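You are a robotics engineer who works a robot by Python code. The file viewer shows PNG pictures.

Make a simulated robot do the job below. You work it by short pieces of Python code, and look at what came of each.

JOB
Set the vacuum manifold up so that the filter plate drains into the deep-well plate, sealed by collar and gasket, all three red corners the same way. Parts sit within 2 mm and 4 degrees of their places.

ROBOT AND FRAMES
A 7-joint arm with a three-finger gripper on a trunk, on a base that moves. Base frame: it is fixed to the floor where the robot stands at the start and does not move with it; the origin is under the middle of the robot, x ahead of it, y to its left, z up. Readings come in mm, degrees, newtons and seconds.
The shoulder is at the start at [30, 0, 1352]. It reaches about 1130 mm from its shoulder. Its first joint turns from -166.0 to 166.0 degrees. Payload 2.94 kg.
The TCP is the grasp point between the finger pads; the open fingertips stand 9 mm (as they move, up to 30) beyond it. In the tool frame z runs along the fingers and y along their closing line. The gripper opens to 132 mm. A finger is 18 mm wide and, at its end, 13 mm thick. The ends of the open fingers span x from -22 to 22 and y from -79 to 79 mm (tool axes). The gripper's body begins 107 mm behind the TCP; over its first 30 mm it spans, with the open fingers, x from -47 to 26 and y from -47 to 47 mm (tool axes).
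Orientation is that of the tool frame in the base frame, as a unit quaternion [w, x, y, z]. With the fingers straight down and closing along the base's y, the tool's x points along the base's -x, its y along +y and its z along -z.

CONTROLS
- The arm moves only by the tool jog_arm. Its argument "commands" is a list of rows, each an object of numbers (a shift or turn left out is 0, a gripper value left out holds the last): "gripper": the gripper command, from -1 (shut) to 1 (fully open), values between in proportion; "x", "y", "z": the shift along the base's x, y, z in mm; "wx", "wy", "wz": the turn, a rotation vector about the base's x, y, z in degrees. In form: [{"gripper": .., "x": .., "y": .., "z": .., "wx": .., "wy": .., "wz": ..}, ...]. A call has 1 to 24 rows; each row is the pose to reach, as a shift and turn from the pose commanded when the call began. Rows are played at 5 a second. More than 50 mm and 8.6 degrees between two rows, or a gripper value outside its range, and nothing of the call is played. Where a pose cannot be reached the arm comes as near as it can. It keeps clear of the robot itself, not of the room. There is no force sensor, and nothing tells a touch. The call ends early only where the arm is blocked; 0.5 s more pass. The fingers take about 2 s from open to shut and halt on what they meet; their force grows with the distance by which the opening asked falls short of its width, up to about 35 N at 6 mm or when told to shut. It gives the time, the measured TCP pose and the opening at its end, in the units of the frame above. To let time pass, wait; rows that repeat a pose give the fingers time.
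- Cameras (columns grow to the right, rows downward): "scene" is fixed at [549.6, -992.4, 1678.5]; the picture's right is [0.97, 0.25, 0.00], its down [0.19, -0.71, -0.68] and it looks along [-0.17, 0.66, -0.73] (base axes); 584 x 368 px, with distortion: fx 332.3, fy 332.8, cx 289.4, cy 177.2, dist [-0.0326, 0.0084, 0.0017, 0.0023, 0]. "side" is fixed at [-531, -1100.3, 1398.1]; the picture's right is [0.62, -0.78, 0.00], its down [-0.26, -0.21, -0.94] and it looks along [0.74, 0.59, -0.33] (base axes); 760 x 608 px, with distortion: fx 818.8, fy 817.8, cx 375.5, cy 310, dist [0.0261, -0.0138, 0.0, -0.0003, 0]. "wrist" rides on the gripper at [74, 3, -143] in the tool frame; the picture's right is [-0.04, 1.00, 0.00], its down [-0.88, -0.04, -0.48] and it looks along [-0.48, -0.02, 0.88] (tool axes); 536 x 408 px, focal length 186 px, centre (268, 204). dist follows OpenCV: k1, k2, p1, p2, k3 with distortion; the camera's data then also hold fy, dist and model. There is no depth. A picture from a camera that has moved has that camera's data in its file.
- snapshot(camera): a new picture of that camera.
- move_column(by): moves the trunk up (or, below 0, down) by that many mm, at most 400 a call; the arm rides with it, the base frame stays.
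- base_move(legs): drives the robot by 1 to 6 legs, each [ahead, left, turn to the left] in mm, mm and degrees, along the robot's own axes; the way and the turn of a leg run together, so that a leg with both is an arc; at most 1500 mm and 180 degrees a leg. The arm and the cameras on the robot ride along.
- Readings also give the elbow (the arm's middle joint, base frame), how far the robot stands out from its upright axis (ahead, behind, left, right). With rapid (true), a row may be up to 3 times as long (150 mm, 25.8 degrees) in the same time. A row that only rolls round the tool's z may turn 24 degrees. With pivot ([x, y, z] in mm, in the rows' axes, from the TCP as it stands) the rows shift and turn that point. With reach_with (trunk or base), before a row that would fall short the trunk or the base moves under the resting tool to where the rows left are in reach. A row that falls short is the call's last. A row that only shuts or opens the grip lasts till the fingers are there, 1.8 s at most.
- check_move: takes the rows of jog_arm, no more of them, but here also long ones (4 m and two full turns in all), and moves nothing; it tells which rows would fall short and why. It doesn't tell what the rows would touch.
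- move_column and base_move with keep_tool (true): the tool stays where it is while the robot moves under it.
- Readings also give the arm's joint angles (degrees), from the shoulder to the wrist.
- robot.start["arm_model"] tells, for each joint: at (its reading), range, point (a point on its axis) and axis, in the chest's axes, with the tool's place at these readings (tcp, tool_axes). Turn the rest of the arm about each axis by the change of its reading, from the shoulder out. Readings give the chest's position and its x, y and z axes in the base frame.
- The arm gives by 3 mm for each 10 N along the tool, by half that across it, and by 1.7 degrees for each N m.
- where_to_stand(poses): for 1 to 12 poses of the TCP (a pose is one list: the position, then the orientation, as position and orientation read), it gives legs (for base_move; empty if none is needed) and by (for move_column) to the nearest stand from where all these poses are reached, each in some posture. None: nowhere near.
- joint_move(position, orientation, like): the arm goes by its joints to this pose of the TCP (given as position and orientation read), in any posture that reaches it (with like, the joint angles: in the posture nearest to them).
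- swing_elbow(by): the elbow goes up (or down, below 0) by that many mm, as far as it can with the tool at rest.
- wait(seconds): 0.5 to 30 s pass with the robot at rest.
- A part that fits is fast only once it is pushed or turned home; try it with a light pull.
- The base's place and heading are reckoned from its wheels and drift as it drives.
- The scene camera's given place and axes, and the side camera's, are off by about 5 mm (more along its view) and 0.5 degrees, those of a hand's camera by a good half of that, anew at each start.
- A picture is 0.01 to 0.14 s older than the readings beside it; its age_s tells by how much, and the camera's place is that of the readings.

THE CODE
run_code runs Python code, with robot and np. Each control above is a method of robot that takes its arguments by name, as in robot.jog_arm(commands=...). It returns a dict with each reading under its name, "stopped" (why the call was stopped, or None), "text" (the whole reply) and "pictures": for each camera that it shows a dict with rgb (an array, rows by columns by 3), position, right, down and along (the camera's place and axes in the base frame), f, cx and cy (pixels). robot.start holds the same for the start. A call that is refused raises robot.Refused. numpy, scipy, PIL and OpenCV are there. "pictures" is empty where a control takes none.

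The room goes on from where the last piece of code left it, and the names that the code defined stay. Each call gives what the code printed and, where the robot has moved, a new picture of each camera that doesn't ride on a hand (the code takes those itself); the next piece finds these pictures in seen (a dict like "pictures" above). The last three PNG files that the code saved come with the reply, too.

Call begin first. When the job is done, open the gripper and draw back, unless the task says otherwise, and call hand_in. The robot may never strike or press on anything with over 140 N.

Request:
begin()

```text
The code runs in /workdir/runs/start0.
clock: 0.0
position: [147.0, -496.6, 1202.7]
orientation: [-0.001, -0.001, 1.0, 0.001]
grip_width: 132.1
joint angles: [76.9, 8.7, 23.5, 103.6, 0.0, 44.2, -76.8]
elbow: [73.1, -182.4, 1740.5]
trunk travel left (down, up): [-416.0, 124.0]
robot x, y, heading: [2.1, 1.4, 0.0]
stands out: [270.0, 270.0, 270.0, 585.0]
chest position: [1.7, -3.3, 1351.6]
chest axes: [[1.0, 0.0, -0.0013], [0.0, 1.0, 0.0026], [0.0013, -0.0026, 1.0]]
at 0 s; pictures: scene, side
```

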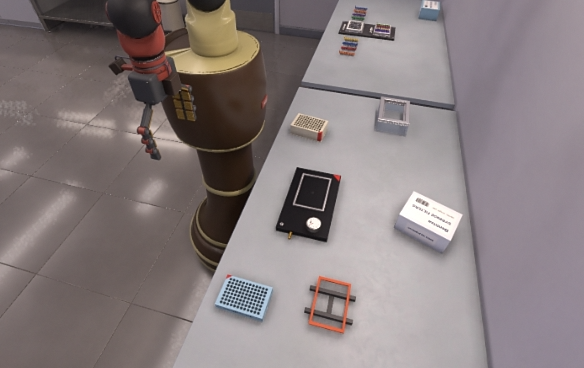

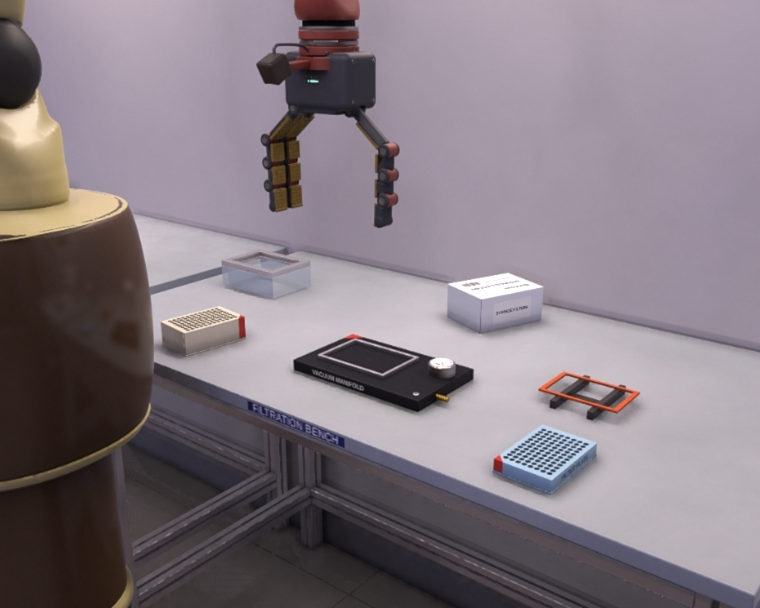

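```python
import numpy as np, cv2, json
from PIL import Image
s=robot.start
for k,v in s.items():
    if k!='pictures': print(k, v)
for c,p in s['pictures'].items():
    print(c,{k:v for k,v in p.items() if k!='rgb'})
def save(img,name,sc=1,box=None):
    im=Image.fromarray(np.asarray(img).astype(np.uint8))
    if box: im=im.crop(box)
    if sc!=1: im=im.resize((int(im.width*sc),int(im.height*sc)),Image.LANCZOS)
    im.save(name)
save(s['pictures']['scene']['rgb'],'a.png',3.5,(190,70,490,368))
save(s['pictures']['side']['rgb'],'b.png',2.5,(140,230,660,510))
r=robot.snapshot(camera='wrist')
print({k:v for k,v in r['pictures']['wrist'].items() if k!='rgb'})
save(r['pictures']['wrist']['rgb'],'c.png',2)
```

```text
stopped None
text clock: 0.0
position: [147.0, -496.6, 1202.7]
orientation: [-0.001, -0.001, 1.0, 0.001]
grip_width: 132.1
joint angles: [76.9, 8.7, 23.5, 103.6, 0.0, 44.2, -76.8]
elbow: [73.1, -182.4, 1740.5]
trunk travel left (down, up): [-416.0, 124.0]
robot x, y, heading: [2.1, 1.4, 0.0]
stands out: [270.0, 270.0, 270.0, 585.0]
chest position: [1.7, -3.3, 1351.6]
chest axes: [[1.0, 0.0, -0.0013], [0.0, 1.0, 0.0026], [0.0013, -0.0026, 1.0]]
clock 0.0
position [147.0, -496.6, 1202.7]
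orientation [-0.001, -0.001, 1.0, 0.001]
grip_width 132.1
joint angles [76.9, 8.7, 23.5, 103.6, 0.0, 44.2, -76.8]
elbow [73.1, -182.4, 1740.5]
trunk travel left (down, up) [-416.0, 124.0]
robot x, y, heading [2.1, 1.4, 0.0]
stands out [270.0, 270.0, 270.0, 585.0]
chest position [1.7, -3.3, 1351.6]
chest axes [[1.0, 0.0, -0.0013], [0.0, 1.0, 0.0026], [0.0013, -0.0026, 1.0]]
arm_model {'at': [76.85, 8.72, 23.47, 103.56, -0.01, 44.15, -76.85], 'range': [[-164.0, 164.0], [-84.0, 118.0], [-26.0, 95.0], [2.0, 147.0], [-164.0, 164.0], [-115.0, 115.0], [-172.0, 172.0]], 'point': [[28.4, 3.1, -176.9], [28.2, 3.6, 1.1], [35.6, -28.9, 222.2], [70.5, -178.7, 389.7], [98.3, -297.6, 324.5], [143.1, -488.9, 124.0], [143.2, -489.2, 54.0]], 'axis': [[0.0013, -0.0026, -1.0], [0.9738, 0.2275, 0.0007], [0.9738, 0.2275, 0.0007], [0.9738, 0.2275, 0.0007], [0.1597, -0.6814, -0.7143], [0.9738, 0.2276, 0.0006], [0.0016, -0.0042, -1.0]], 'slides': [False, False, False, False, False, False, False], 'tcp': [143.6, -490.0, -144.0], 'tool_axes': [[-1.0, 0.0, -0.0016], [0.0, 1.0, -0.0042], [0.0016, -0.0042, -1.0]]}
scene {'position': array([ 549.6, -992.4, 1678.5]), 'right': array([0.9674, 0.2532, 0.    ]), 'down': array([ 0.1856, -0.7093, -0.68  ]), 'along': array([-0.1722,  0.6579, -0.7332]), 'f': 332.3, 'cx': 289.4, 'cy': 177.2, 'fy': 332.8, 'dist': array([-0.0326,  0.0084,  0.0017,  0.0023,  0.    ]), 'model': 'radial', 'age_s': 0.023}
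wrist {'position': array([  72.7, -492.7, 1345.9]), 'right': array([0.0424, 0.9991, 0.0024]), 'down': array([ 0.8795, -0.0385,  0.4743]), 'along': array([ 0.474 , -0.0179, -0.8803]), 'f': 185.5, 'cx': 268.0, 'cy': 204.0, 'age_s': 0.03}
side {'position': array([ -531. , -1100.3,  1398.1]), 'right': array([ 0.6208, -0.784 ,  0.    ]), 'down': array([-0.26  , -0.2059, -0.9434]), 'along': array([ 0.7396,  0.5856, -0.3316]), 'f': 818.8, 'cx': 375.5, 'cy': 310.0, 'fy': 817.8, 'dist': array([ 0.0261, -0.0138,  0.    , -0.0003,  0.    ]), 'model': 'radial', 'age_s': 0.037}
{'position': array([  72.7, -492.7, 1345.9]), 'right': array([0.0424, 0.9991, 0.0024]), 'down': array([ 0.8795, -0.0385,  0.4743]), 'along': array([ 0.474 , -0.0179, -0.8803]), 'f': 185.5, 'cx': 268.0, 'cy': 204.0, 'age_s': 0.03}
at 0 s; pictures: a.png, b.png, c.png
```

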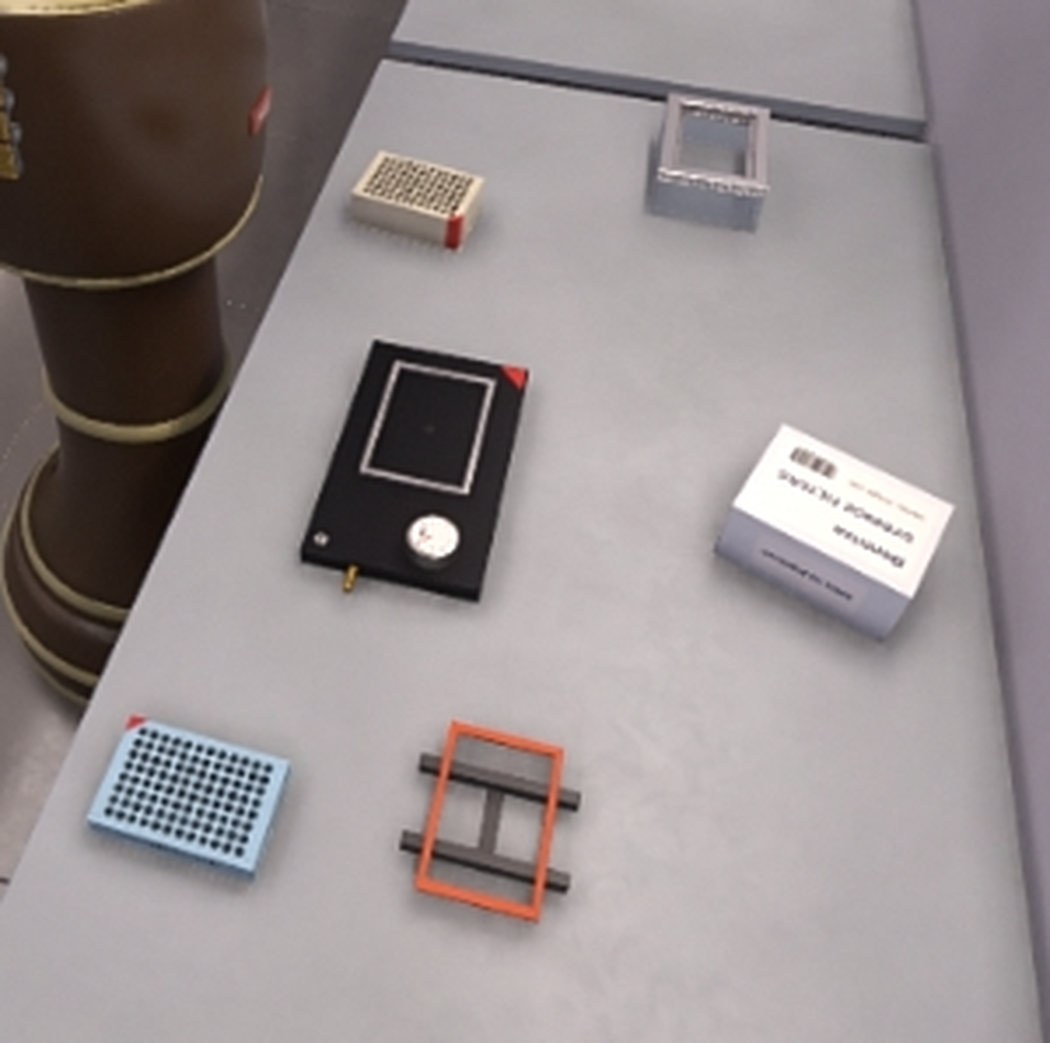

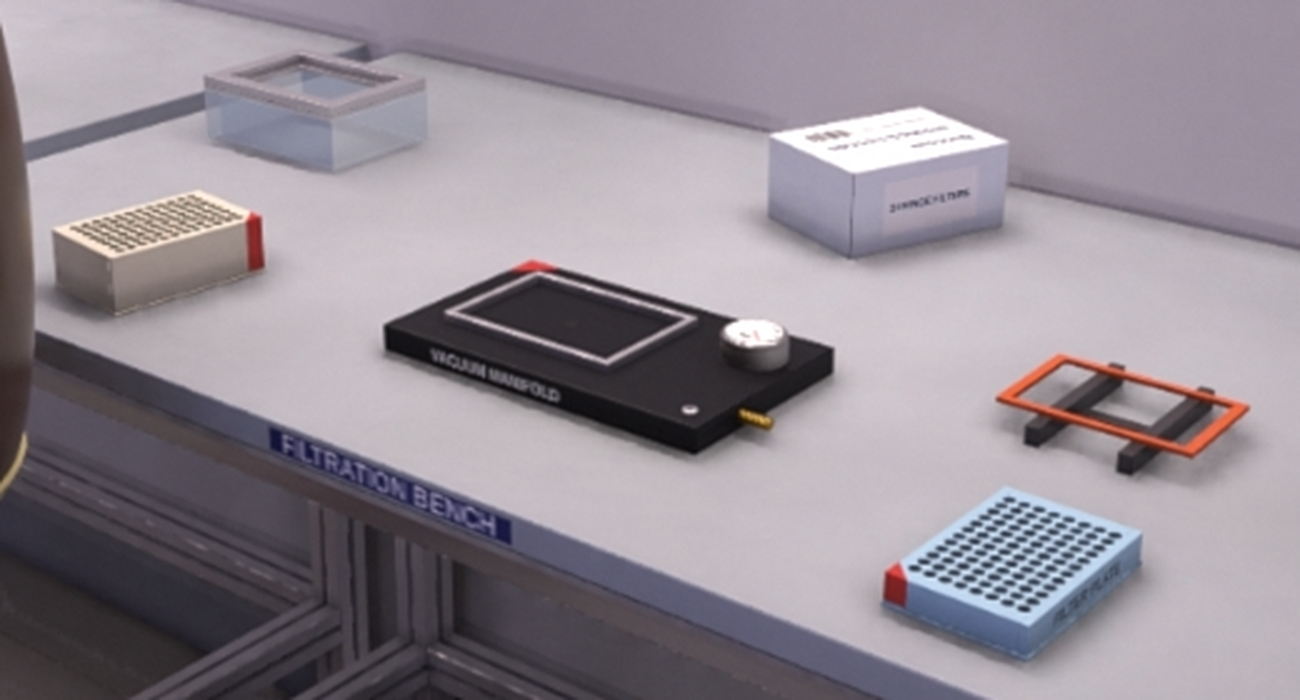

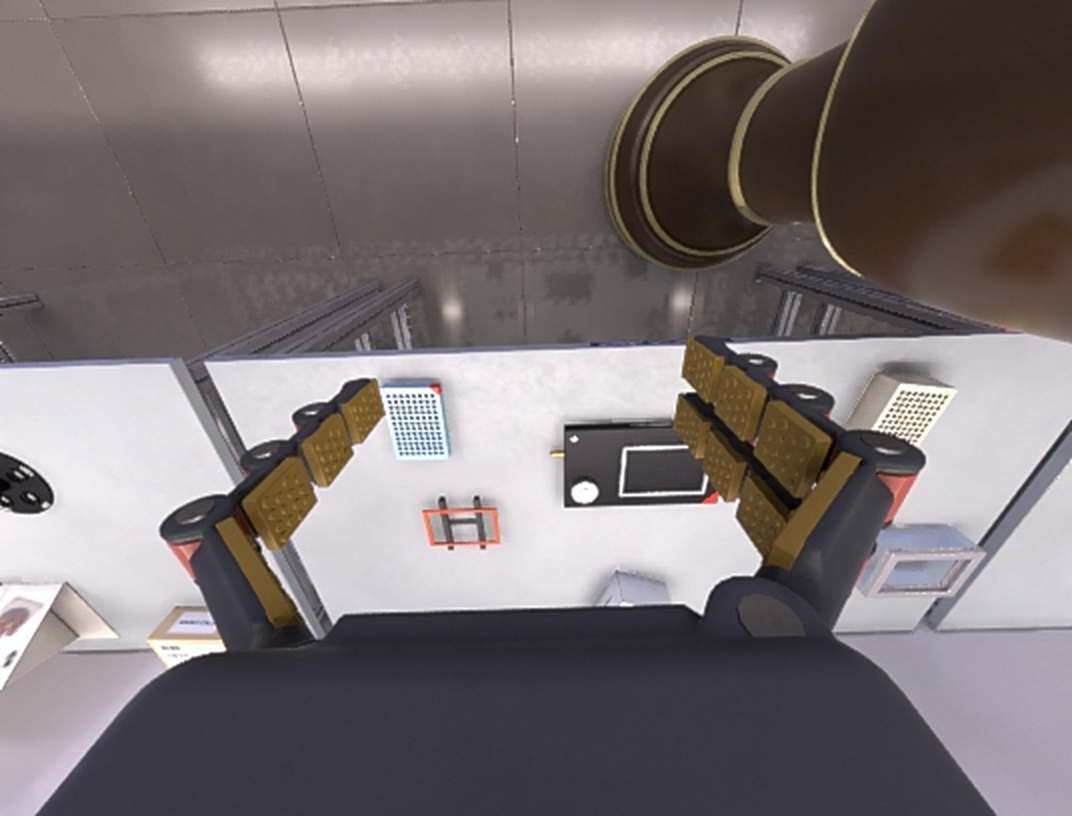

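```python
from scipy.spatial.transform import Rotation as Rot
np.set_printoptions(precision=2,suppress=True,linewidth=150)
def Kof(p): return np.array([[p['f'],0,p['cx']],[0,p.get('fy',p['f']),p['cy']],[0,0,1.]])
def Rof(p):
    R=np.array([p['right'],p['down'],p['along']],float)
    u,_,vt=np.linalg.svd(R); return u@vt
def ray(p,uv):
    d=np.array(p.get('dist',np.zeros(5)),float)
    n=cv2.undistortPoints(np.array(uv,float).reshape(1,1,2),Kof(p),d).ravel()
    v=Rof(p).T@np.array([n[0],n[1],1]); return np.array(p['position'],float),v/np.linalg.norm(v)
def proj(p,P):
    P=np.atleast_2d(np.array(P,float)); Pc=(P-np.array(p['position']))@Rof(p).T
    d=np.array(p.get('dist',np.zeros(5)),float)
    uv,_=cv2.projectPoints(Pc.reshape(-1,1,3),np.zeros(3),np.zeros(3),Kof(p),d); return uv.reshape(-1,2)
def onz(p,uv,z):
    o,v=ray(p,uv); return o+v*(z-o[2])/v[2]
def tri(obs):
    A=np.zeros((3,3));b=np.zeros(3);rs=[]
    for p,uv in obs:
        o,v=ray(p,uv);M=np.eye(3)-np.outer(v,v);A+=M;b+=M@o;rs.append((o,M))
    X=np.linalg.solve(A,b); return X,[round(float(np.linalg.norm(M@(X-o))),1) for o,M in rs]
SC0=s['pictures']['scene'];SD0=s['pictures']['side']
sc=lambda x,y:(190+(x+.5)/3.5-.5,70+(y+.5)/3.5-.5)
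sd=lambda x,y:(140+(x+.5)/2.5-.5,230+(y+.5)/2.5-.5)
pts={'base red':((529,368),(535,260)),'base nl':((376,341),(385,325)),'base nr':((302,556),(697,432)),'base fr':((481,590),(833,347)),
'rim nl':((395,361),(445,313)),'rim fl':((496,379),(540,273)),'rim fr':((469,493),(696,320)),'rim nr':((360,471),(608,363)),
'gask nl':((454,722),(996,399)),'gask fl':((564,748),(1060,354)),'gask fr':((538,919),(1250,406)),'gask nr':((415,888),(1196,456)),
'filt red':((130,717),(884,572)),'filt fl':((291,760),(1008,487)),'filt fr':((254,869),(1141,533)),'filt nr':((88,819),(1030,625)),
'dw nl':((383,151),(52,232)),'dw fl':((485,177),(200,190)),'dw red':((461,217),(260,214)),'dw nr':((352,192),(112,259)),
'col nl':((670,94),(205,76)),'col fl':((770,106),(302,52)),'col fr':((768,187),(426,78)),'col nr':((657,172),(332,106))}
for k,(a,b) in pts.items(): print(k,*tri([(SC0,sc(*a)),(SD0,sd(*b))]))
```

```text
base red [ 523.29 -214.36  869.88] [1.2, 1.2]
base nl [ 372.36 -211.46  867.04] [0.3, 0.3]
base nr [ 371.59 -468.3   864.94] [1.4, 1.4]
base fr [ 522.64 -467.16  869.03] [0.1, 0.1]
rim nl [ 398.27 -241.59  875.42] [0.2, 0.2]
rim fl [ 495.7  -241.74  875.15] [1.5, 1.5]
rim fr [ 495.47 -377.19  873.82] [0.4, 0.4]
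rim nr [ 398.84 -379.01  876.39] [0.2, 0.2]
gask nl [ 523.6  -583.82  865.51] [0.0, 0.0]
gask fl [ 605.92 -585.43  868.15] [0.6, 0.6]
gask fr [ 605.23 -710.37  868.28] [1.0, 1.0]
gask nr [ 521.7  -711.3   867.57] [1.1, 1.1]
filt red [ 288.76 -643.85  870.75] [0.4, 0.4]
filt fl [ 415.13 -646.75  870.12] [1.3, 1.3]
filt fr [ 412.47 -727.02  869.27] [0.5, 0.5]
filt nr [ 289.16 -724.64  870.57] [0.5, 0.5]
dw nl [313.32  61.34 888.57] [0.6, 0.6]
dw fl [433.67  39.08 892.36] [0.2, 0.2]
dw red [421.81 -38.73 894.34] [0.9, 0.9]
dw nr [299.07 -23.15 891.95] [0.3, 0.3]
col nl [617.82 238.54 904.37] [1.3, 1.3]
col fl [732.83 238.81 904.18] [1.8, 1.8]
col fr [731.98  82.13 905.97] [0.1, 0.1]
col nr [614.2   77.94 907.67] [1.4, 1.4]
at 0 s; pictures: none, as the robot has not moved
```

```python
import pickle,time
R0=np.diag([-1.,1,-1])
def q2R(q): return Rot.from_quat([q[1],q[2],q[3],q[0]]).as_matrix()
def R2q(R):
    q=Rot.from_matrix(R).as_quat(); return [float(q[3]),float(q[0]),float(q[1]),float(q[2])]
def Rz(a): return Rot.from_euler('z',a,degrees=True).as_matrix()
def ori(yaw,tilt=0,roll=0): return Rz(yaw)@Rot.from_euler('y',tilt,degrees=True).as_matrix()@Rot.from_euler('x',roll,degrees=True).as_matrix()@R0
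class S: pass
S.last=s; S.cp=np.array(s['position'],float); S.cR=q2R(s['orientation']); S.g=1.0
def upd(r):
    S.last=r; return r
def cur(): return np.array(S.last['position'],float),q2R(S.last['orientation'])
def status():
    p,R=cur(); e=Rot.from_matrix(R@R0.T).as_euler('ZYX',degrees=True)
    print('t',S.last['clock'],'p',p,'ypr',e,'w',S.last['grip_width'],'j',S.last['joint angles'],'chest',S.last['chest position'],'stop',S.last['stopped'])
def rows_to(p,R,step=40,astep=7.5,g=None,ease=True):
    dp=np.array(p,float)-S.cp; rv=Rot.from_matrix(R@S.cR.T).as_rotvec(degrees=True)
    n=int(max(1,np.ceil(np.linalg.norm(dp)/step),np.ceil(np.linalg.norm(rv)/astep)))
    return dp,rv,n
def mkrow(d,w,g=None):
    r=dict(x=float(d[0]),y=float(d[1]),z=float(d[2]),wx=float(w[0]),wy=float(w[1]),wz=float(w[2]))
    if g is not None: r['gripper']=float(g)
    return r
def go(p=None,R=None,step=40,astep=7.5,hold=0,quiet=False):
    p=S.cp.copy() if p is None else np.array(p,float); R=S.cR.copy() if R is None else R
    dp,rv,n=rows_to(p,R,step,astep)
    i=0
    while i<n:
        m=min(24-hold,n-i)
        rows=[mkrow(dp*(k+1)/n,rv*(k+1)/n) for k in range(m)]
        rows+= [rows[-1]]*hold
        r=upd(robot.jog_arm(commands=rows))
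        S.cp=S.cp+dp*m/n; S.cR=Rot.from_rotvec(rv*m/n,degrees=True).as_matrix()@S.cR
        i+=m
        if r['stopped']:
            print('STOPPED',r['text']); S.cp,S.cR=cur(); raise RuntimeError('stopped')
    if not quiet: status()
    return r
def chk(p,R):
    dp,rv,n=rows_to(p,R,100,20)
    r=robot.check_move(commands=[mkrow(dp*(k+1)/n,rv*(k+1)/n) for k in range(n)]); print(r['text'])
def grip(g,n=1):
    r=upd(robot.jog_arm(commands=[{'gripper':float(g)}]*n)); S.g=g; status(); return r
shots={}
def snap(name,cam='wrist'):
    r=robot.snapshot(camera=cam); p=dict(r['pictures'][cam]); 
    if 'position' in r: p['tcp']=np.array(r['position'],float); p['tR']=q2R(r['orientation']); p['w']=r['grip_width']
    shots[name]=p; return p
r=robot.snapshot(camera='wrist'); print(r.keys())
chk([447,-310,1050],ori(0))
go([447,-400,1150],ori(0))
go([447,-310,1000],ori(0),hold=2)
save(snap('m0')['rgb'],'a.png',2.5)
```

```text
dict_keys(['stopped', 'text', 'taken', 'pictures'])
every row is in reach
t 3.0 p [ 446.1 -399.2 1151.6] ypr [0.11 0.11 0.11] w 132.1 j [43.9, 19.6, 24.1, 93.2, 0.1, 43.0, -43.9] chest [4.0, -3.1, 1351.7] stop None
t 4.6 p [ 446.2 -309.1 1002.6] ypr [0.11 0.11 0.11] w 132.1 j [36.6, 25.1, 33.8, 97.2, 0.1, 23.8, -36.7] chest [4.2, -2.6, 1351.7] stop None
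at 5 s; pictures: scene, side, a.png
```

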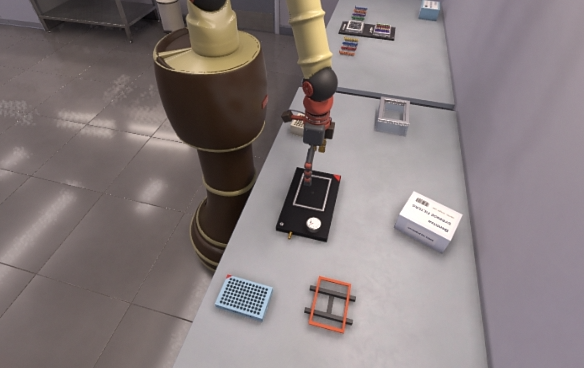

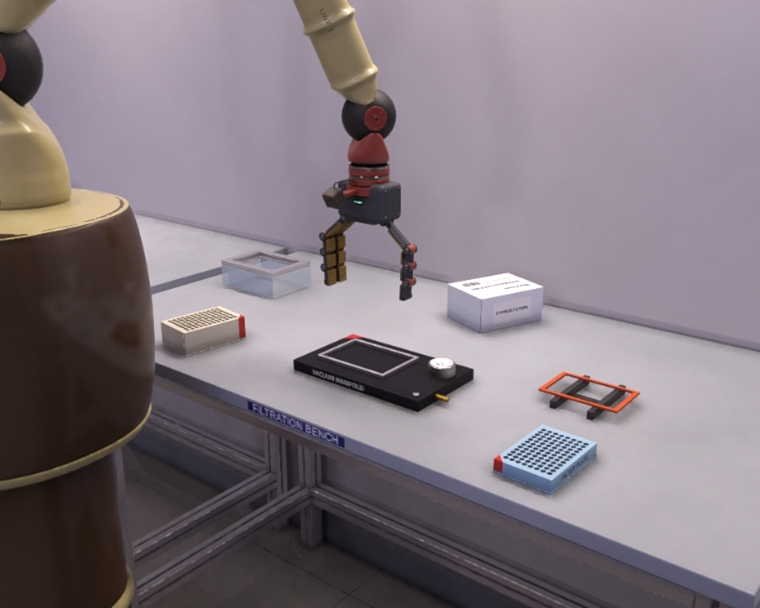

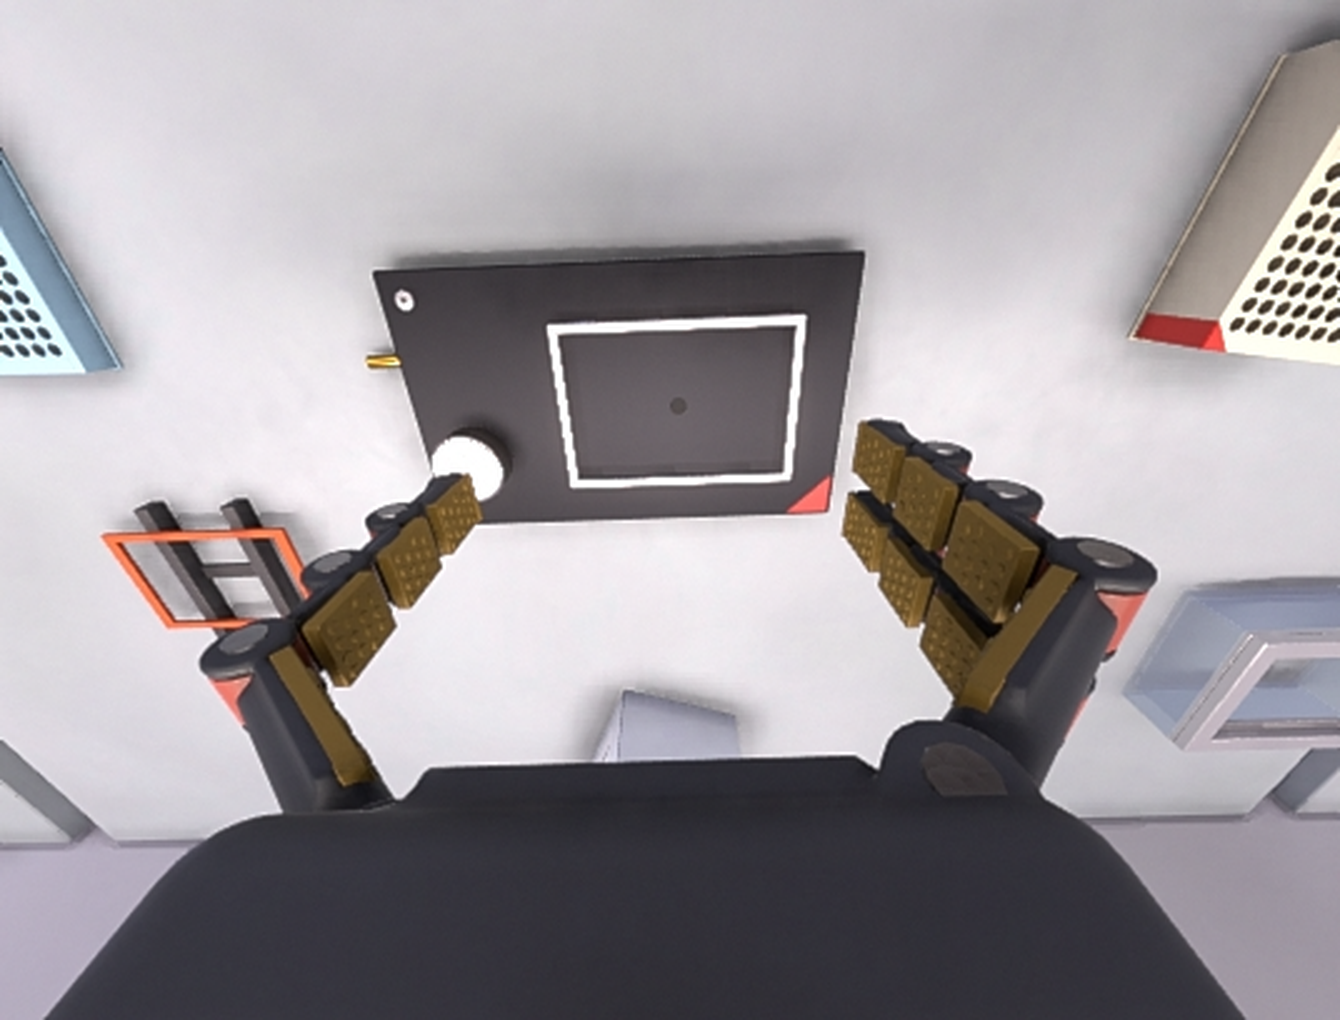

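```python
def snap(name,cam='wrist'):
    r=robot.snapshot(camera=cam); p=dict(r['pictures'][cam]); 
    p['tcp'],p['tR']=cur(); p['w']=S.last['grip_width']; p['rd']={k:v for k,v in S.last.items() if k not in('pictures','text')}
    shots[name]=p; return p
def view(name,p,R,quiet=False):
    go(p,R,hold=1,quiet=True); upd(robot.wait(seconds=0.5))
    if not quiet: status()
    return snap(name)
snap('m0')
V=[('m1',[447,-310,930],ori(0)),('m2',[480,-290,950],ori(45)),('m3',[447,-310,930],ori(90)),('m4',[447,-310,1000],ori(90)),('m5',[447,-270,960],ori(125)),
('m6',[447,-310,1000],ori(-45)),('m7',[447,-310,930],ori(-90)),('m8',[447,-310,1000],ori(-90)),('m9',[447,-310,950],ori(-135)),('m10',[447,-310,950],ori(-180))]
for n,p,R in V: view(n,p,R)
for n,p in shots.items():
    print(n, p['tR'].T@(p['position']-p['tcp']), (p['tR'].T@Rof(p).T).T.ravel()*100)
def sheet(names,fn,cols=3,sc=1):
    ims=[shots[n]['rgb'] if isinstance(n,str) else n for n in names]
    while len(ims)%cols: ims.append(np.zeros_like(ims[0]))
    save(np.vstack([np.hstack(ims[i:i+cols]) for i in range(0,len(ims),cols)]),fn,sc)
sheet(['m%d'%i for i in range(1,11)],'a.png',3)
```

```text
t 6.9 p [ 445.8 -307.8  932.5] ypr [-0.   -0.23  0.11] w 132.1 j [36.8, 32.5, 36.4, 92.8, 0.4, 18.0, -37.2] chest [5.5, -3.1, 1350.9] stop None
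t 9.1 p [ 477.8 -288.7  950.4] ypr [45.03 -0.04  0.11] w 132.1 j [33.0, 31.6, 35.1, 91.8, 0.5, 21.3, -78.4] chest [6.0, -2.6, 1351.0] stop None
t 11.4 p [ 445.9 -309.8  931.9] ypr [90.08  0.    0.  ] w 132.1 j [36.8, 32.2, 37.1, 92.4, 0.4, 18.2, -127.4] chest [5.0, -3.2, 1350.8] stop None
t 13.1 p [ 447.1 -310.2 1001.4] ypr [90.08  0.    0.  ] w 132.1 j [36.7, 24.8, 34.8, 96.4, 0.3, 23.8, -127.1] chest [4.9, -3.1, 1350.8] stop None
t 15.3 p [ 445.8 -268.5  960.8] ypr [124.82  -0.31  -0.35] w 132.1 j [33.2, 26.7, 37.8, 96.9, 1.4, 18.5, -159.4] chest [5.0, -2.7, 1350.8] stop None
t 20.9 p [ 446.6 -308.4 1002.9] ypr [-44.92   0.21  -0.09] w 132.1 j [36.7, 25.0, 35.5, 95.8, 0.0, 23.7, 8.2] chest [5.6, -3.5, 1356.2] stop None
t 23.1 p [ 446.4 -307.5  931.7] ypr [-90.    -0.41  -0.24] w 132.1 j [36.5, 32.4, 38.3, 91.2, -1.2, 18.0, 54.7] chest [5.9, -3.7, 1356.2] stop None
t 24.8 p [ 446.2 -308.9 1000.5] ypr [-90.     0.08  -0.08] w 132.1 j [36.7, 24.8, 36.0, 95.5, 0.0, 23.5, 53.3] chest [5.7, -3.6, 1356.2] stop None
t 27.1 p [ 446.  -308.2  952.4] ypr [-134.87   -0.23   -0.34] w 132.1 j [36.7, 30.1, 37.9, 92.2, -0.1, 20.0, 98.3] chest [5.7, -3.6, 1356.2] stop None
t 29.5 p [ 445.1 -309.3  952.7] ypr [179.89  -0.23  -0.11] w 132.1 j [36.7, 29.7, 38.3, 92.1, 0.0, 19.8, 143.5] chest [5.7, -3.7, 1356.2] stop None
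m0 [  74.08    4.73 -142.34] [ -4.5   99.9    0.08 -87.93  -3.92 -47.47 -47.41  -2.21  88.02]
m1 [  72.23    2.68 -142.28] [ -4.3   99.91   0.08 -87.97  -3.75 -47.41 -47.36  -2.11  88.05]
m2 [  72.3     3.13 -143.15] [ -4.34  99.91  -0.09 -87.89  -3.86 -47.55 -47.51  -1.98  87.97]
m3 [  71.7    3.  -143. ] [ -4.26  99.91  -0.02 -87.8   -3.75 -47.72 -47.68  -2.01  87.88]
m4 [  71.3    3.1 -141.2] [ -4.34  99.91  -0.13 -87.82  -3.88 -47.67 -47.63  -1.96  87.91]
m5 [  74.16    2.4  -142.83] [ -4.26  99.91  -0.13 -87.86  -3.81 -47.6  -47.56  -1.91  87.95]
m6 [  72.93    3.98 -142.04] [ -4.37  99.9    0.01 -87.94  -3.85 -47.45 -47.4   -2.08  88.03]
m7 [  73.59    3.3  -142.64] [ -4.33  99.91   0.23 -88.03  -3.7  -47.29 -47.24  -2.24  88.11]
m8 [  73.8    3.5 -143.8] [ -4.27  99.91   0.   -87.85  -3.76 -47.62 -47.58  -2.04  87.93]
m9 [  72.39    3.7  -142.82] [ -4.3   99.91  -0.05 -88.    -3.81 -47.34 -47.29  -1.99  88.09]
m10 [  73.74    2.57 -142.3 ] [ -4.37  99.9   -0.   -87.86  -3.84 -47.61 -47.56  -2.08  87.94]
at 30 s; pictures: scene, side, a.png
```

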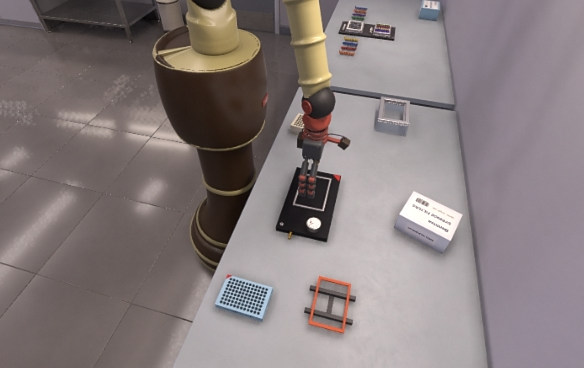

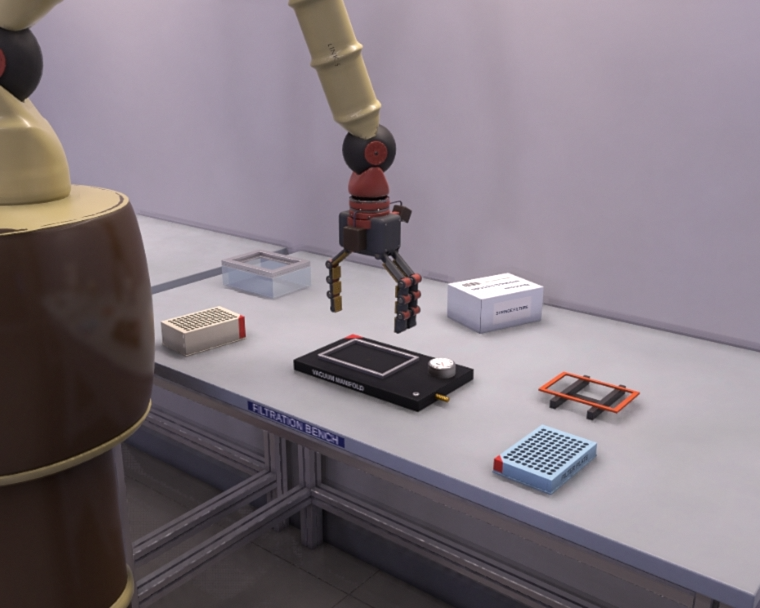

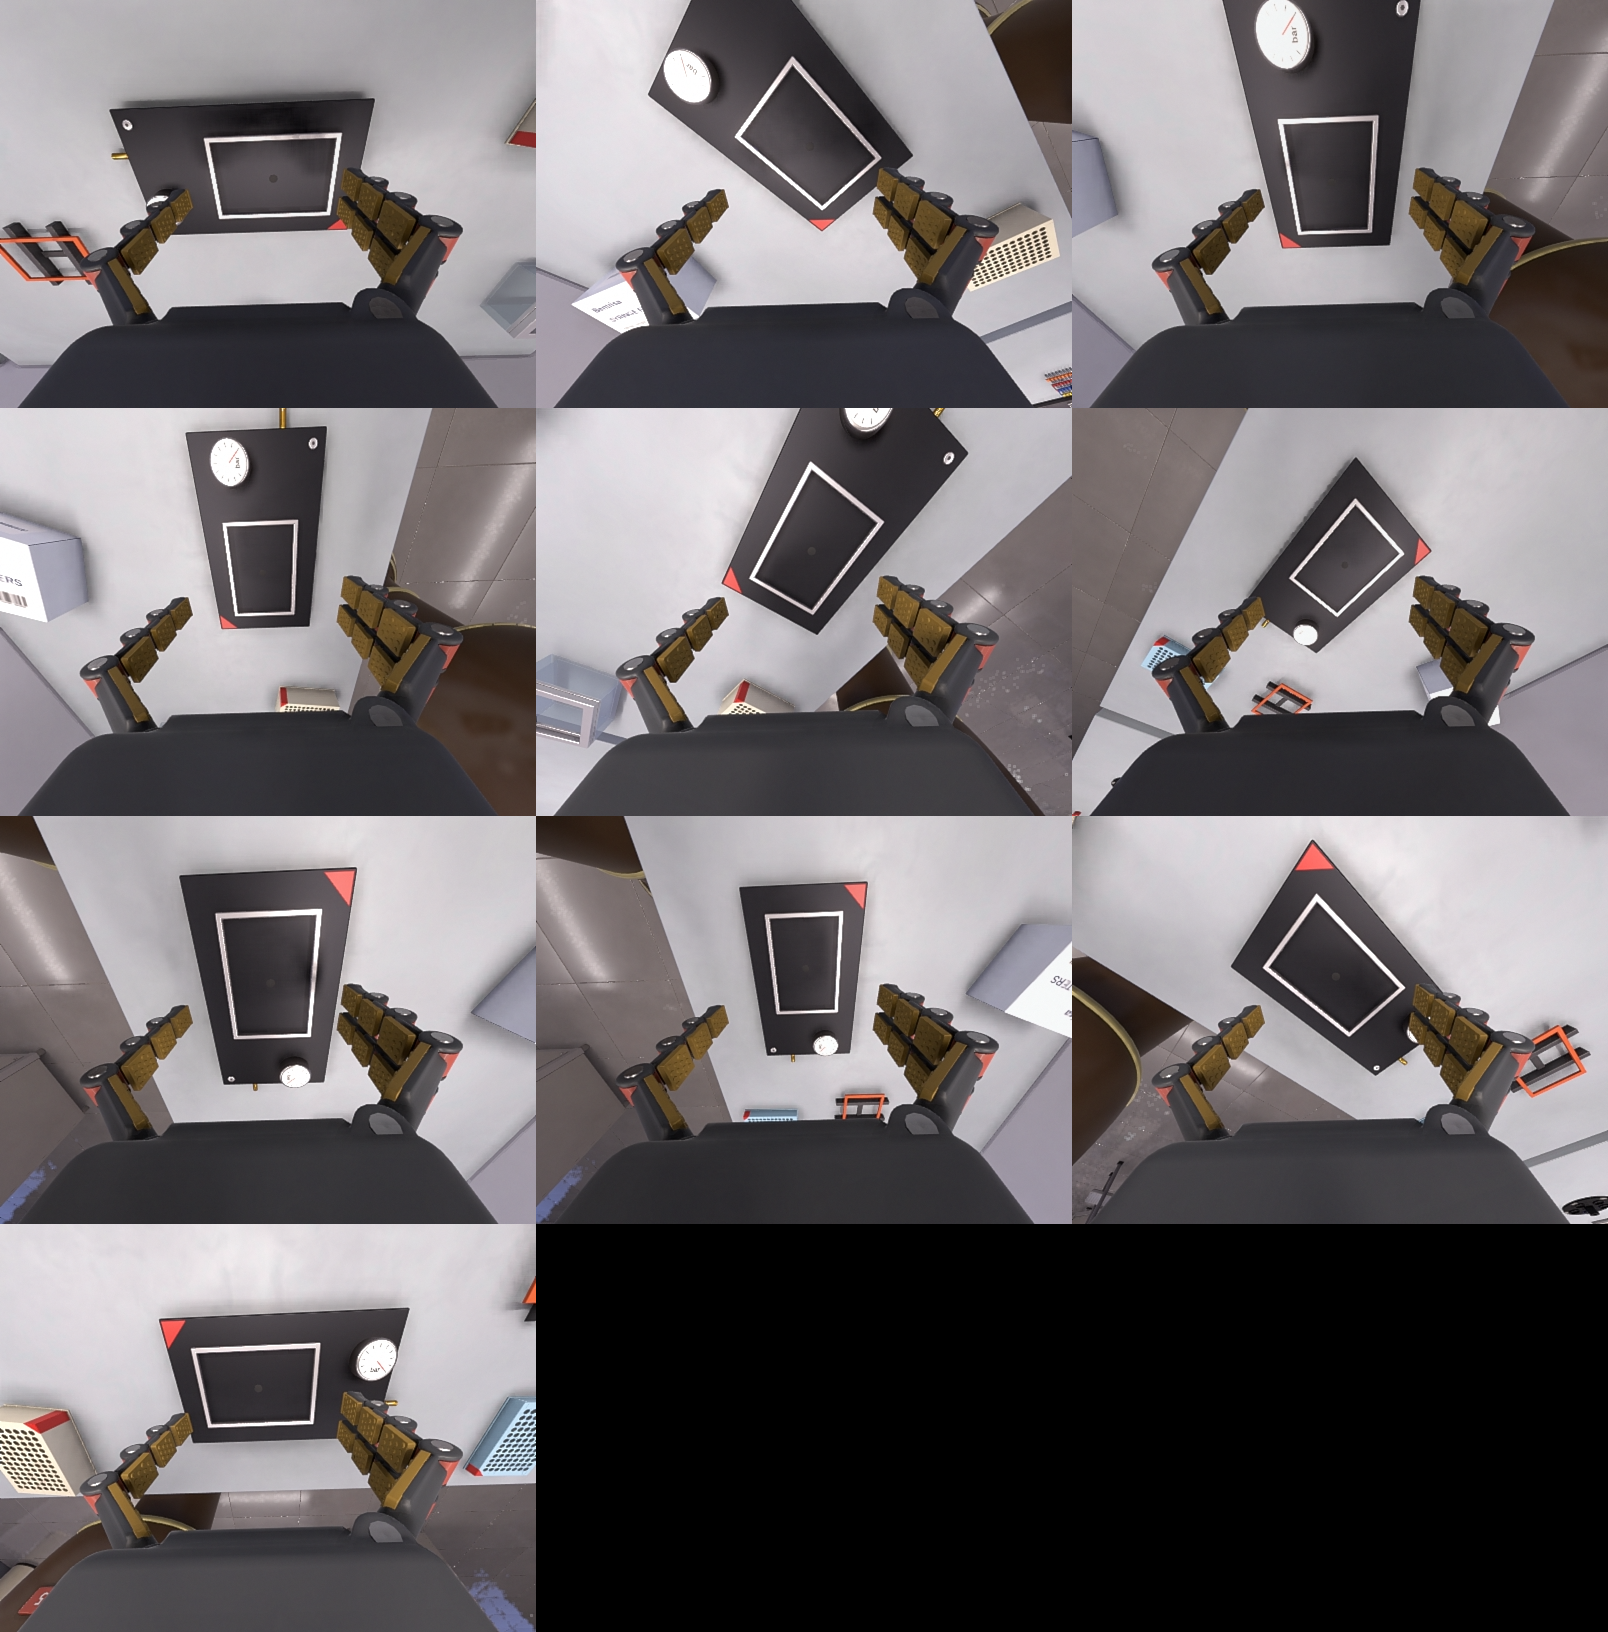

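```python
save(shots['m7']['rgb'],'a.png',6,(170,40,370,240))
save(seen['side']['rgb'],'b.png',7,(285,320,485,420))
st=np.stack([shots['m%d'%i]['rgb'].astype(float) for i in range(11)])
save(np.median(st,0),'c.png',2.5)
```

```text
at 30 s; pictures: a.png, b.png, c.png
```

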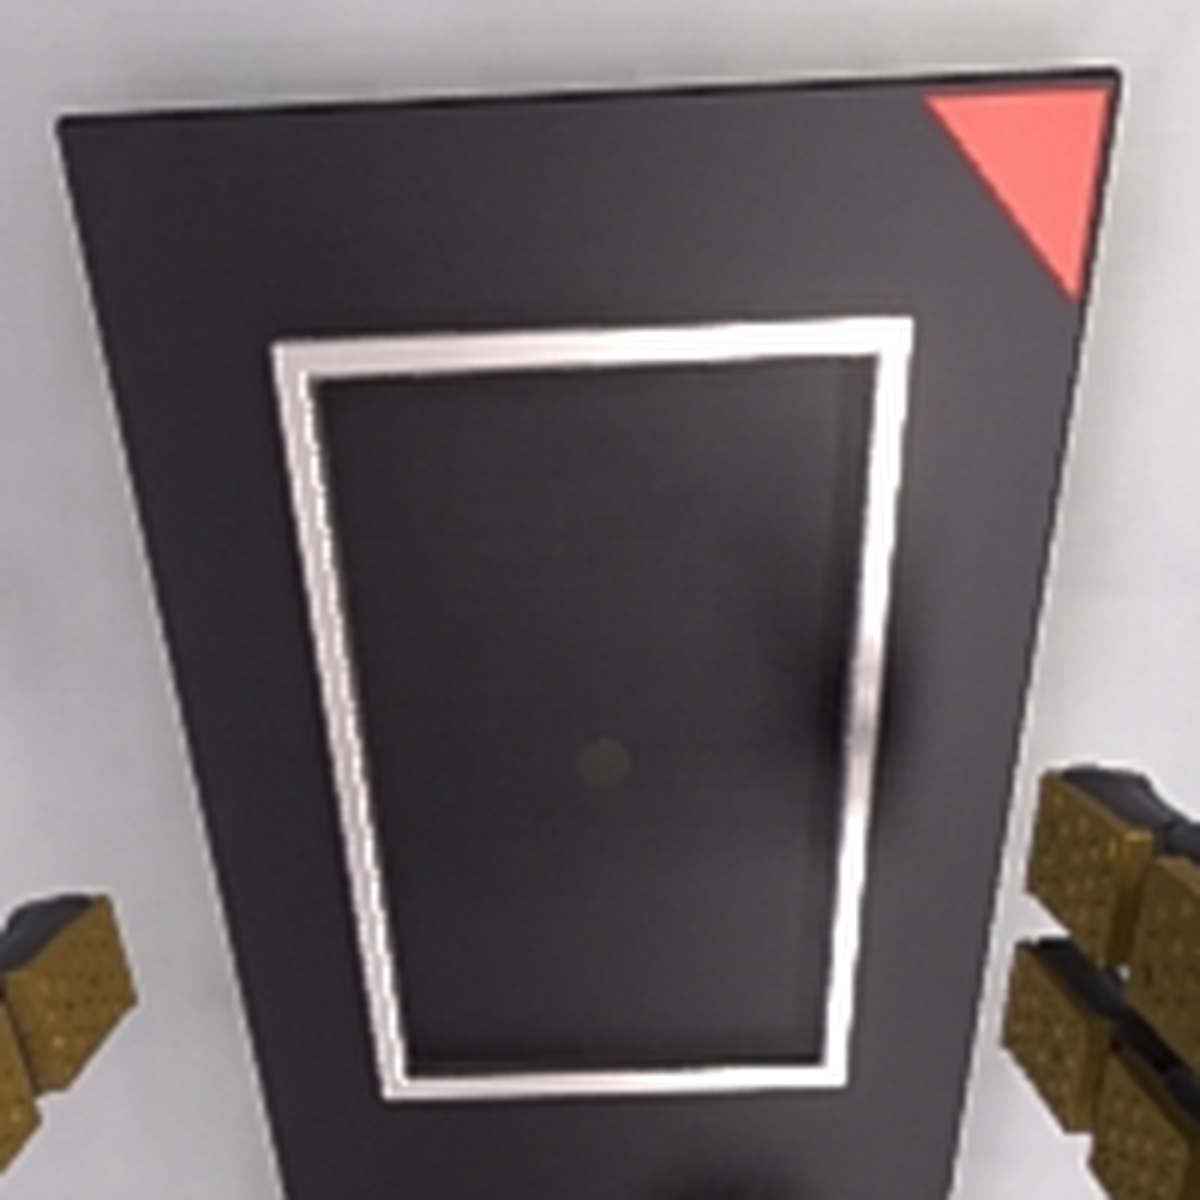

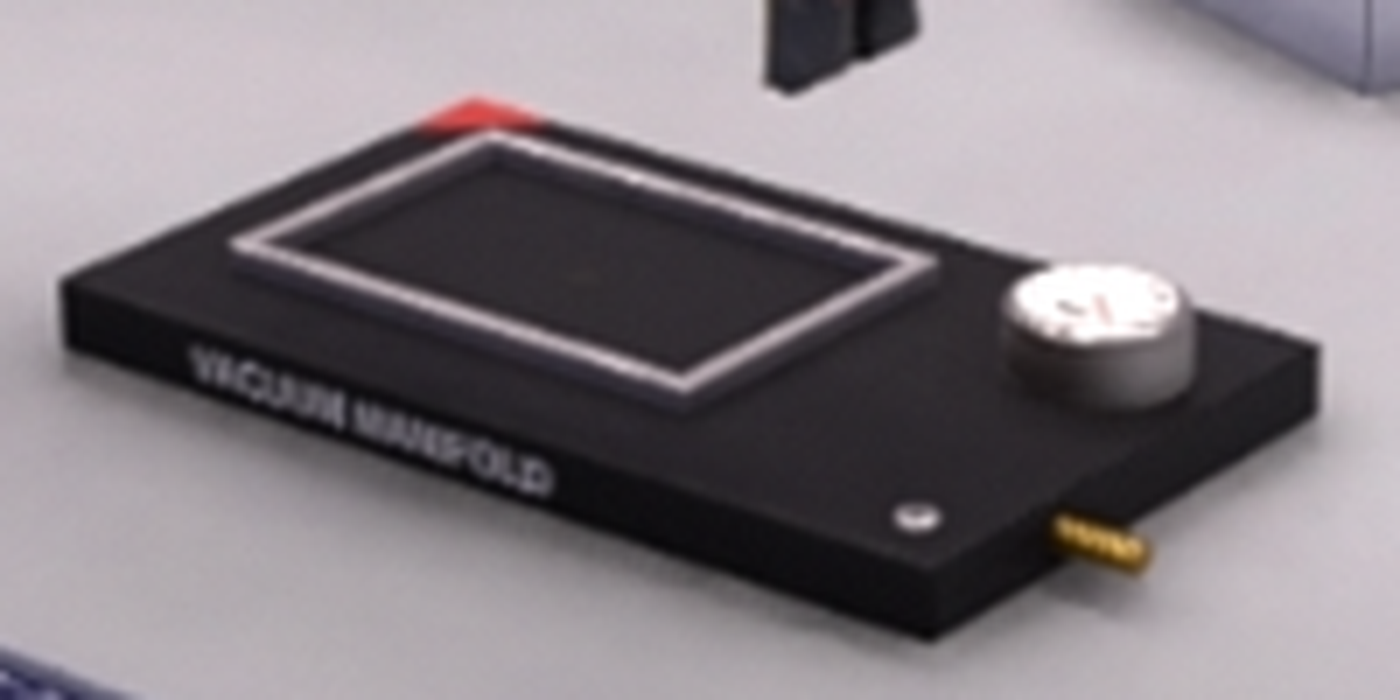

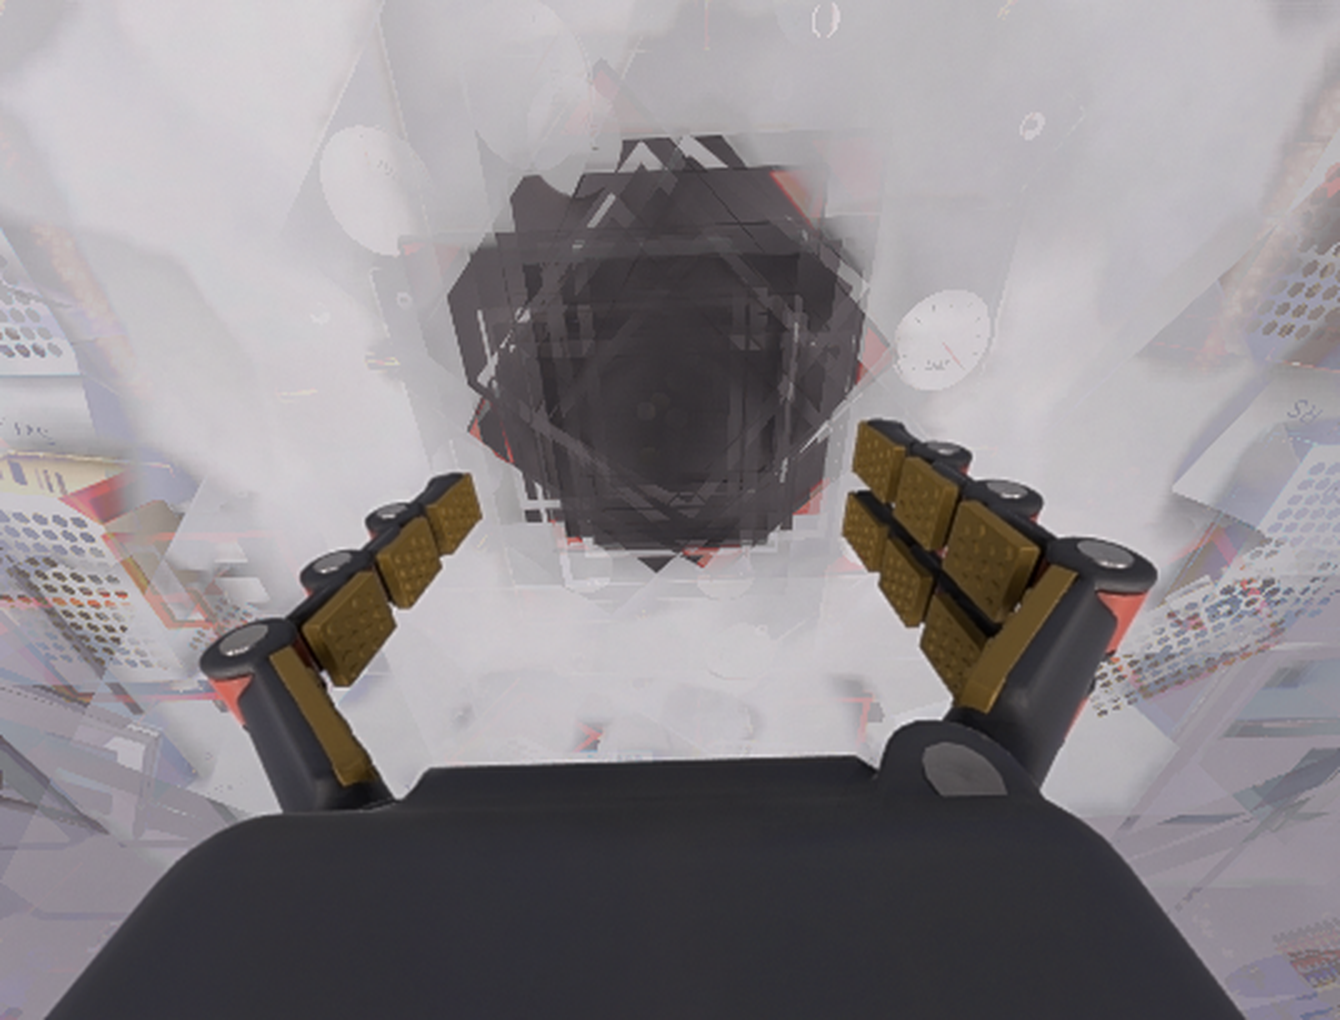

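```python
from scipy.optimize import least_squares
from scipy.ndimage import map_coordinates, gaussian_filter
GM=np.zeros((408,536),np.uint8)
for poly in [[(0,1020),(0,990),(200,820),(270,805),(185,660),(290,590),(300,550),(365,500),(440,462),(480,462),(494,520),(450,590),(400,650),(360,700),(400,775),(420,755),(870,745),(900,705),(930,690),(870,610),(830,530),(845,410),(910,410),(980,440),(1050,485),(1170,560),(1110,700),(1070,790),(1340,990),(1340,1020)]]:
    cv2.fillPoly(GM,[np.round(np.array(poly)/2.5).astype(np.int32)],1)
GM=cv2.dilate(GM,np.ones((5,5),np.uint8))
def cam(p,d):
    R=Rof(p); q=dict(p); Rn=Rot.from_rotvec(d[3:6],degrees=True).as_matrix()@R
    q['position']=np.array(p['position'],float)+R.T@np.array(d[:3]); q['right'],q['down'],q['along']=Rn
    if len(d)>6: q['cx']=p['cx']+d[6]; q['cy']=p['cy']+d[7]
    if len(d)>8: q['f']=p['f']+d[8]
    return q
def fproj(p,P):
    if 'dist' in p: return proj(p,P)
    Pc=(np.atleast_2d(P)-p['position'])@np.array([p['right'],p['down'],p['along']]).T
    return Pc[:,:2]/Pc[:,2:]*p['f']+[p['cx'],p['cy']]
def gray(p,ch=None):
    im=p['rgb'].astype(float)
    return im.mean(2) if ch is None else im@np.array(ch,float)
def measure(p,P0,P1,pol,w=3,n=14,ch=None,mask=None,thr=8,trim=.08):
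    # pol=+1: brighter to the left-normal side (n=(-dy,dx) in image); returns t and uv
    g=gray(p,ch); t=np.linspace(trim,1-trim,n); P=P0+(P1-P0)*t[:,None]
    if ((P-p['position'])@np.array(p['along'])).min()<20: return np.zeros(0),np.zeros((0,2)),np.zeros((0,2))
    uv=fproj(p,P); d=fproj(p,P+(P1-P0)*.01)-uv; d/=np.linalg.norm(d,axis=1)[:,None]; nn=np.c_[-d[:,1],d[:,0]]
    ss=np.arange(-w-1,w+1.01,.1); T=[];U=[];N=[]
    H,W=g.shape
    for i in range(n):
        u,v=uv[i]
        if not(5<u<W-5 and 5<v<H-5): continue
        if mask is not None and mask[int(v),int(u)]: continue
        pr=0
        for k in(-1.5,-.75,0,.75,1.5):
            xy=uv[i]+ss[:,None]*nn[i]+k*d[i]; pr=pr+map_coordinates(g,[xy[:,1],xy[:,0]],order=1,mode='nearest')/5
        gr=np.gradient(gaussian_filter(pr,4))*10
        gr=np.abs(gr) if pol==0 else gr*pol
        j=10+np.argmax(gr[10:-10])
        if gr[j]<thr or j<=10 or j>=len(ss)-11: continue
        a,b,c=gr[j-1:j+2]; off=.5*(a-c)/(a-2*b+c-1e-12)
        T.append(t[i]);U.append(uv[i]+(ss[j]+off*.1)*nn[i]);N.append(nn[i])
    return np.array(T),np.array(U).reshape(-1,2),np.array(N).reshape(-1,2)
def rect(cx,cy,z,yaw,a,b):
    # a: full size along local x, b along local y; CCW seen from above
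    L=np.array([[a,b,0],[-a,b,0],[-a,-b,0],[a,-b,0]])/2.
    return L@Rz(yaw).T+[cx,cy,z]
def segs(C): return [(C[i],C[(i+1)%4]) for i in range(4)]
def facing(p,P0,P1):
    d=P1-P0; n=np.array([d[1],-d[0],0]); n/=np.linalg.norm(n); return (np.array(p['position'])-P0)@n
# CCW from above: interior is on image side -n  (image y is down)
def basemodel(x):
    cx,cy,yaw,zr,ao,bo,ai,bi,zb,ab,bb,oy=x
    E=[(a,b,-1,'ro') for a,b in segs(rect(cx,cy,zr,yaw,ao,bo))]+[(a,b,1,'ri') for a,b in segs(rect(cx,cy,zr,yaw,ai,bi))]
    c=Rz(yaw)@[0,oy,0]
    E+=[(a,b,1,'bt') for a,b in segs(rect(cx+c[0],cy+c[1],zb,yaw,ab,bb))]
    return E
xb=np.array([447,-310,0,875,97,138,89,130,868,150,256,-30.]); D=np.zeros(6)
names=['m%d'%i for i in range(11)]
def overlay(p,E,sc=3,box=None,col=(0,255,0)):
    im=cv2.resize(p['rgb'],None,fx=sc,fy=sc,interpolation=cv2.INTER_CUBIC).copy()
    for e in E:
        P=e[0]+(e[1]-e[0])*np.linspace(0,1,8)[:,None]
        uv=(fproj(p,P)+.5)*sc-.5
        cv2.polylines(im,[np.round(uv*16).astype(np.int32)],False,col,1,cv2.LINE_AA,4)
    if box: im=im[int(box[1]*sc):int(box[3]*sc),int(box[0]*sc):int(box[2]*sc)]
    return im
sheet([overlay(cam(shots[n],D),basemodel(xb),2,(100,0,436,260)) for n in names[1:10]],'a.png',3)
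```

```text
at 30 s; pictures: none, as the robot has not moved
```

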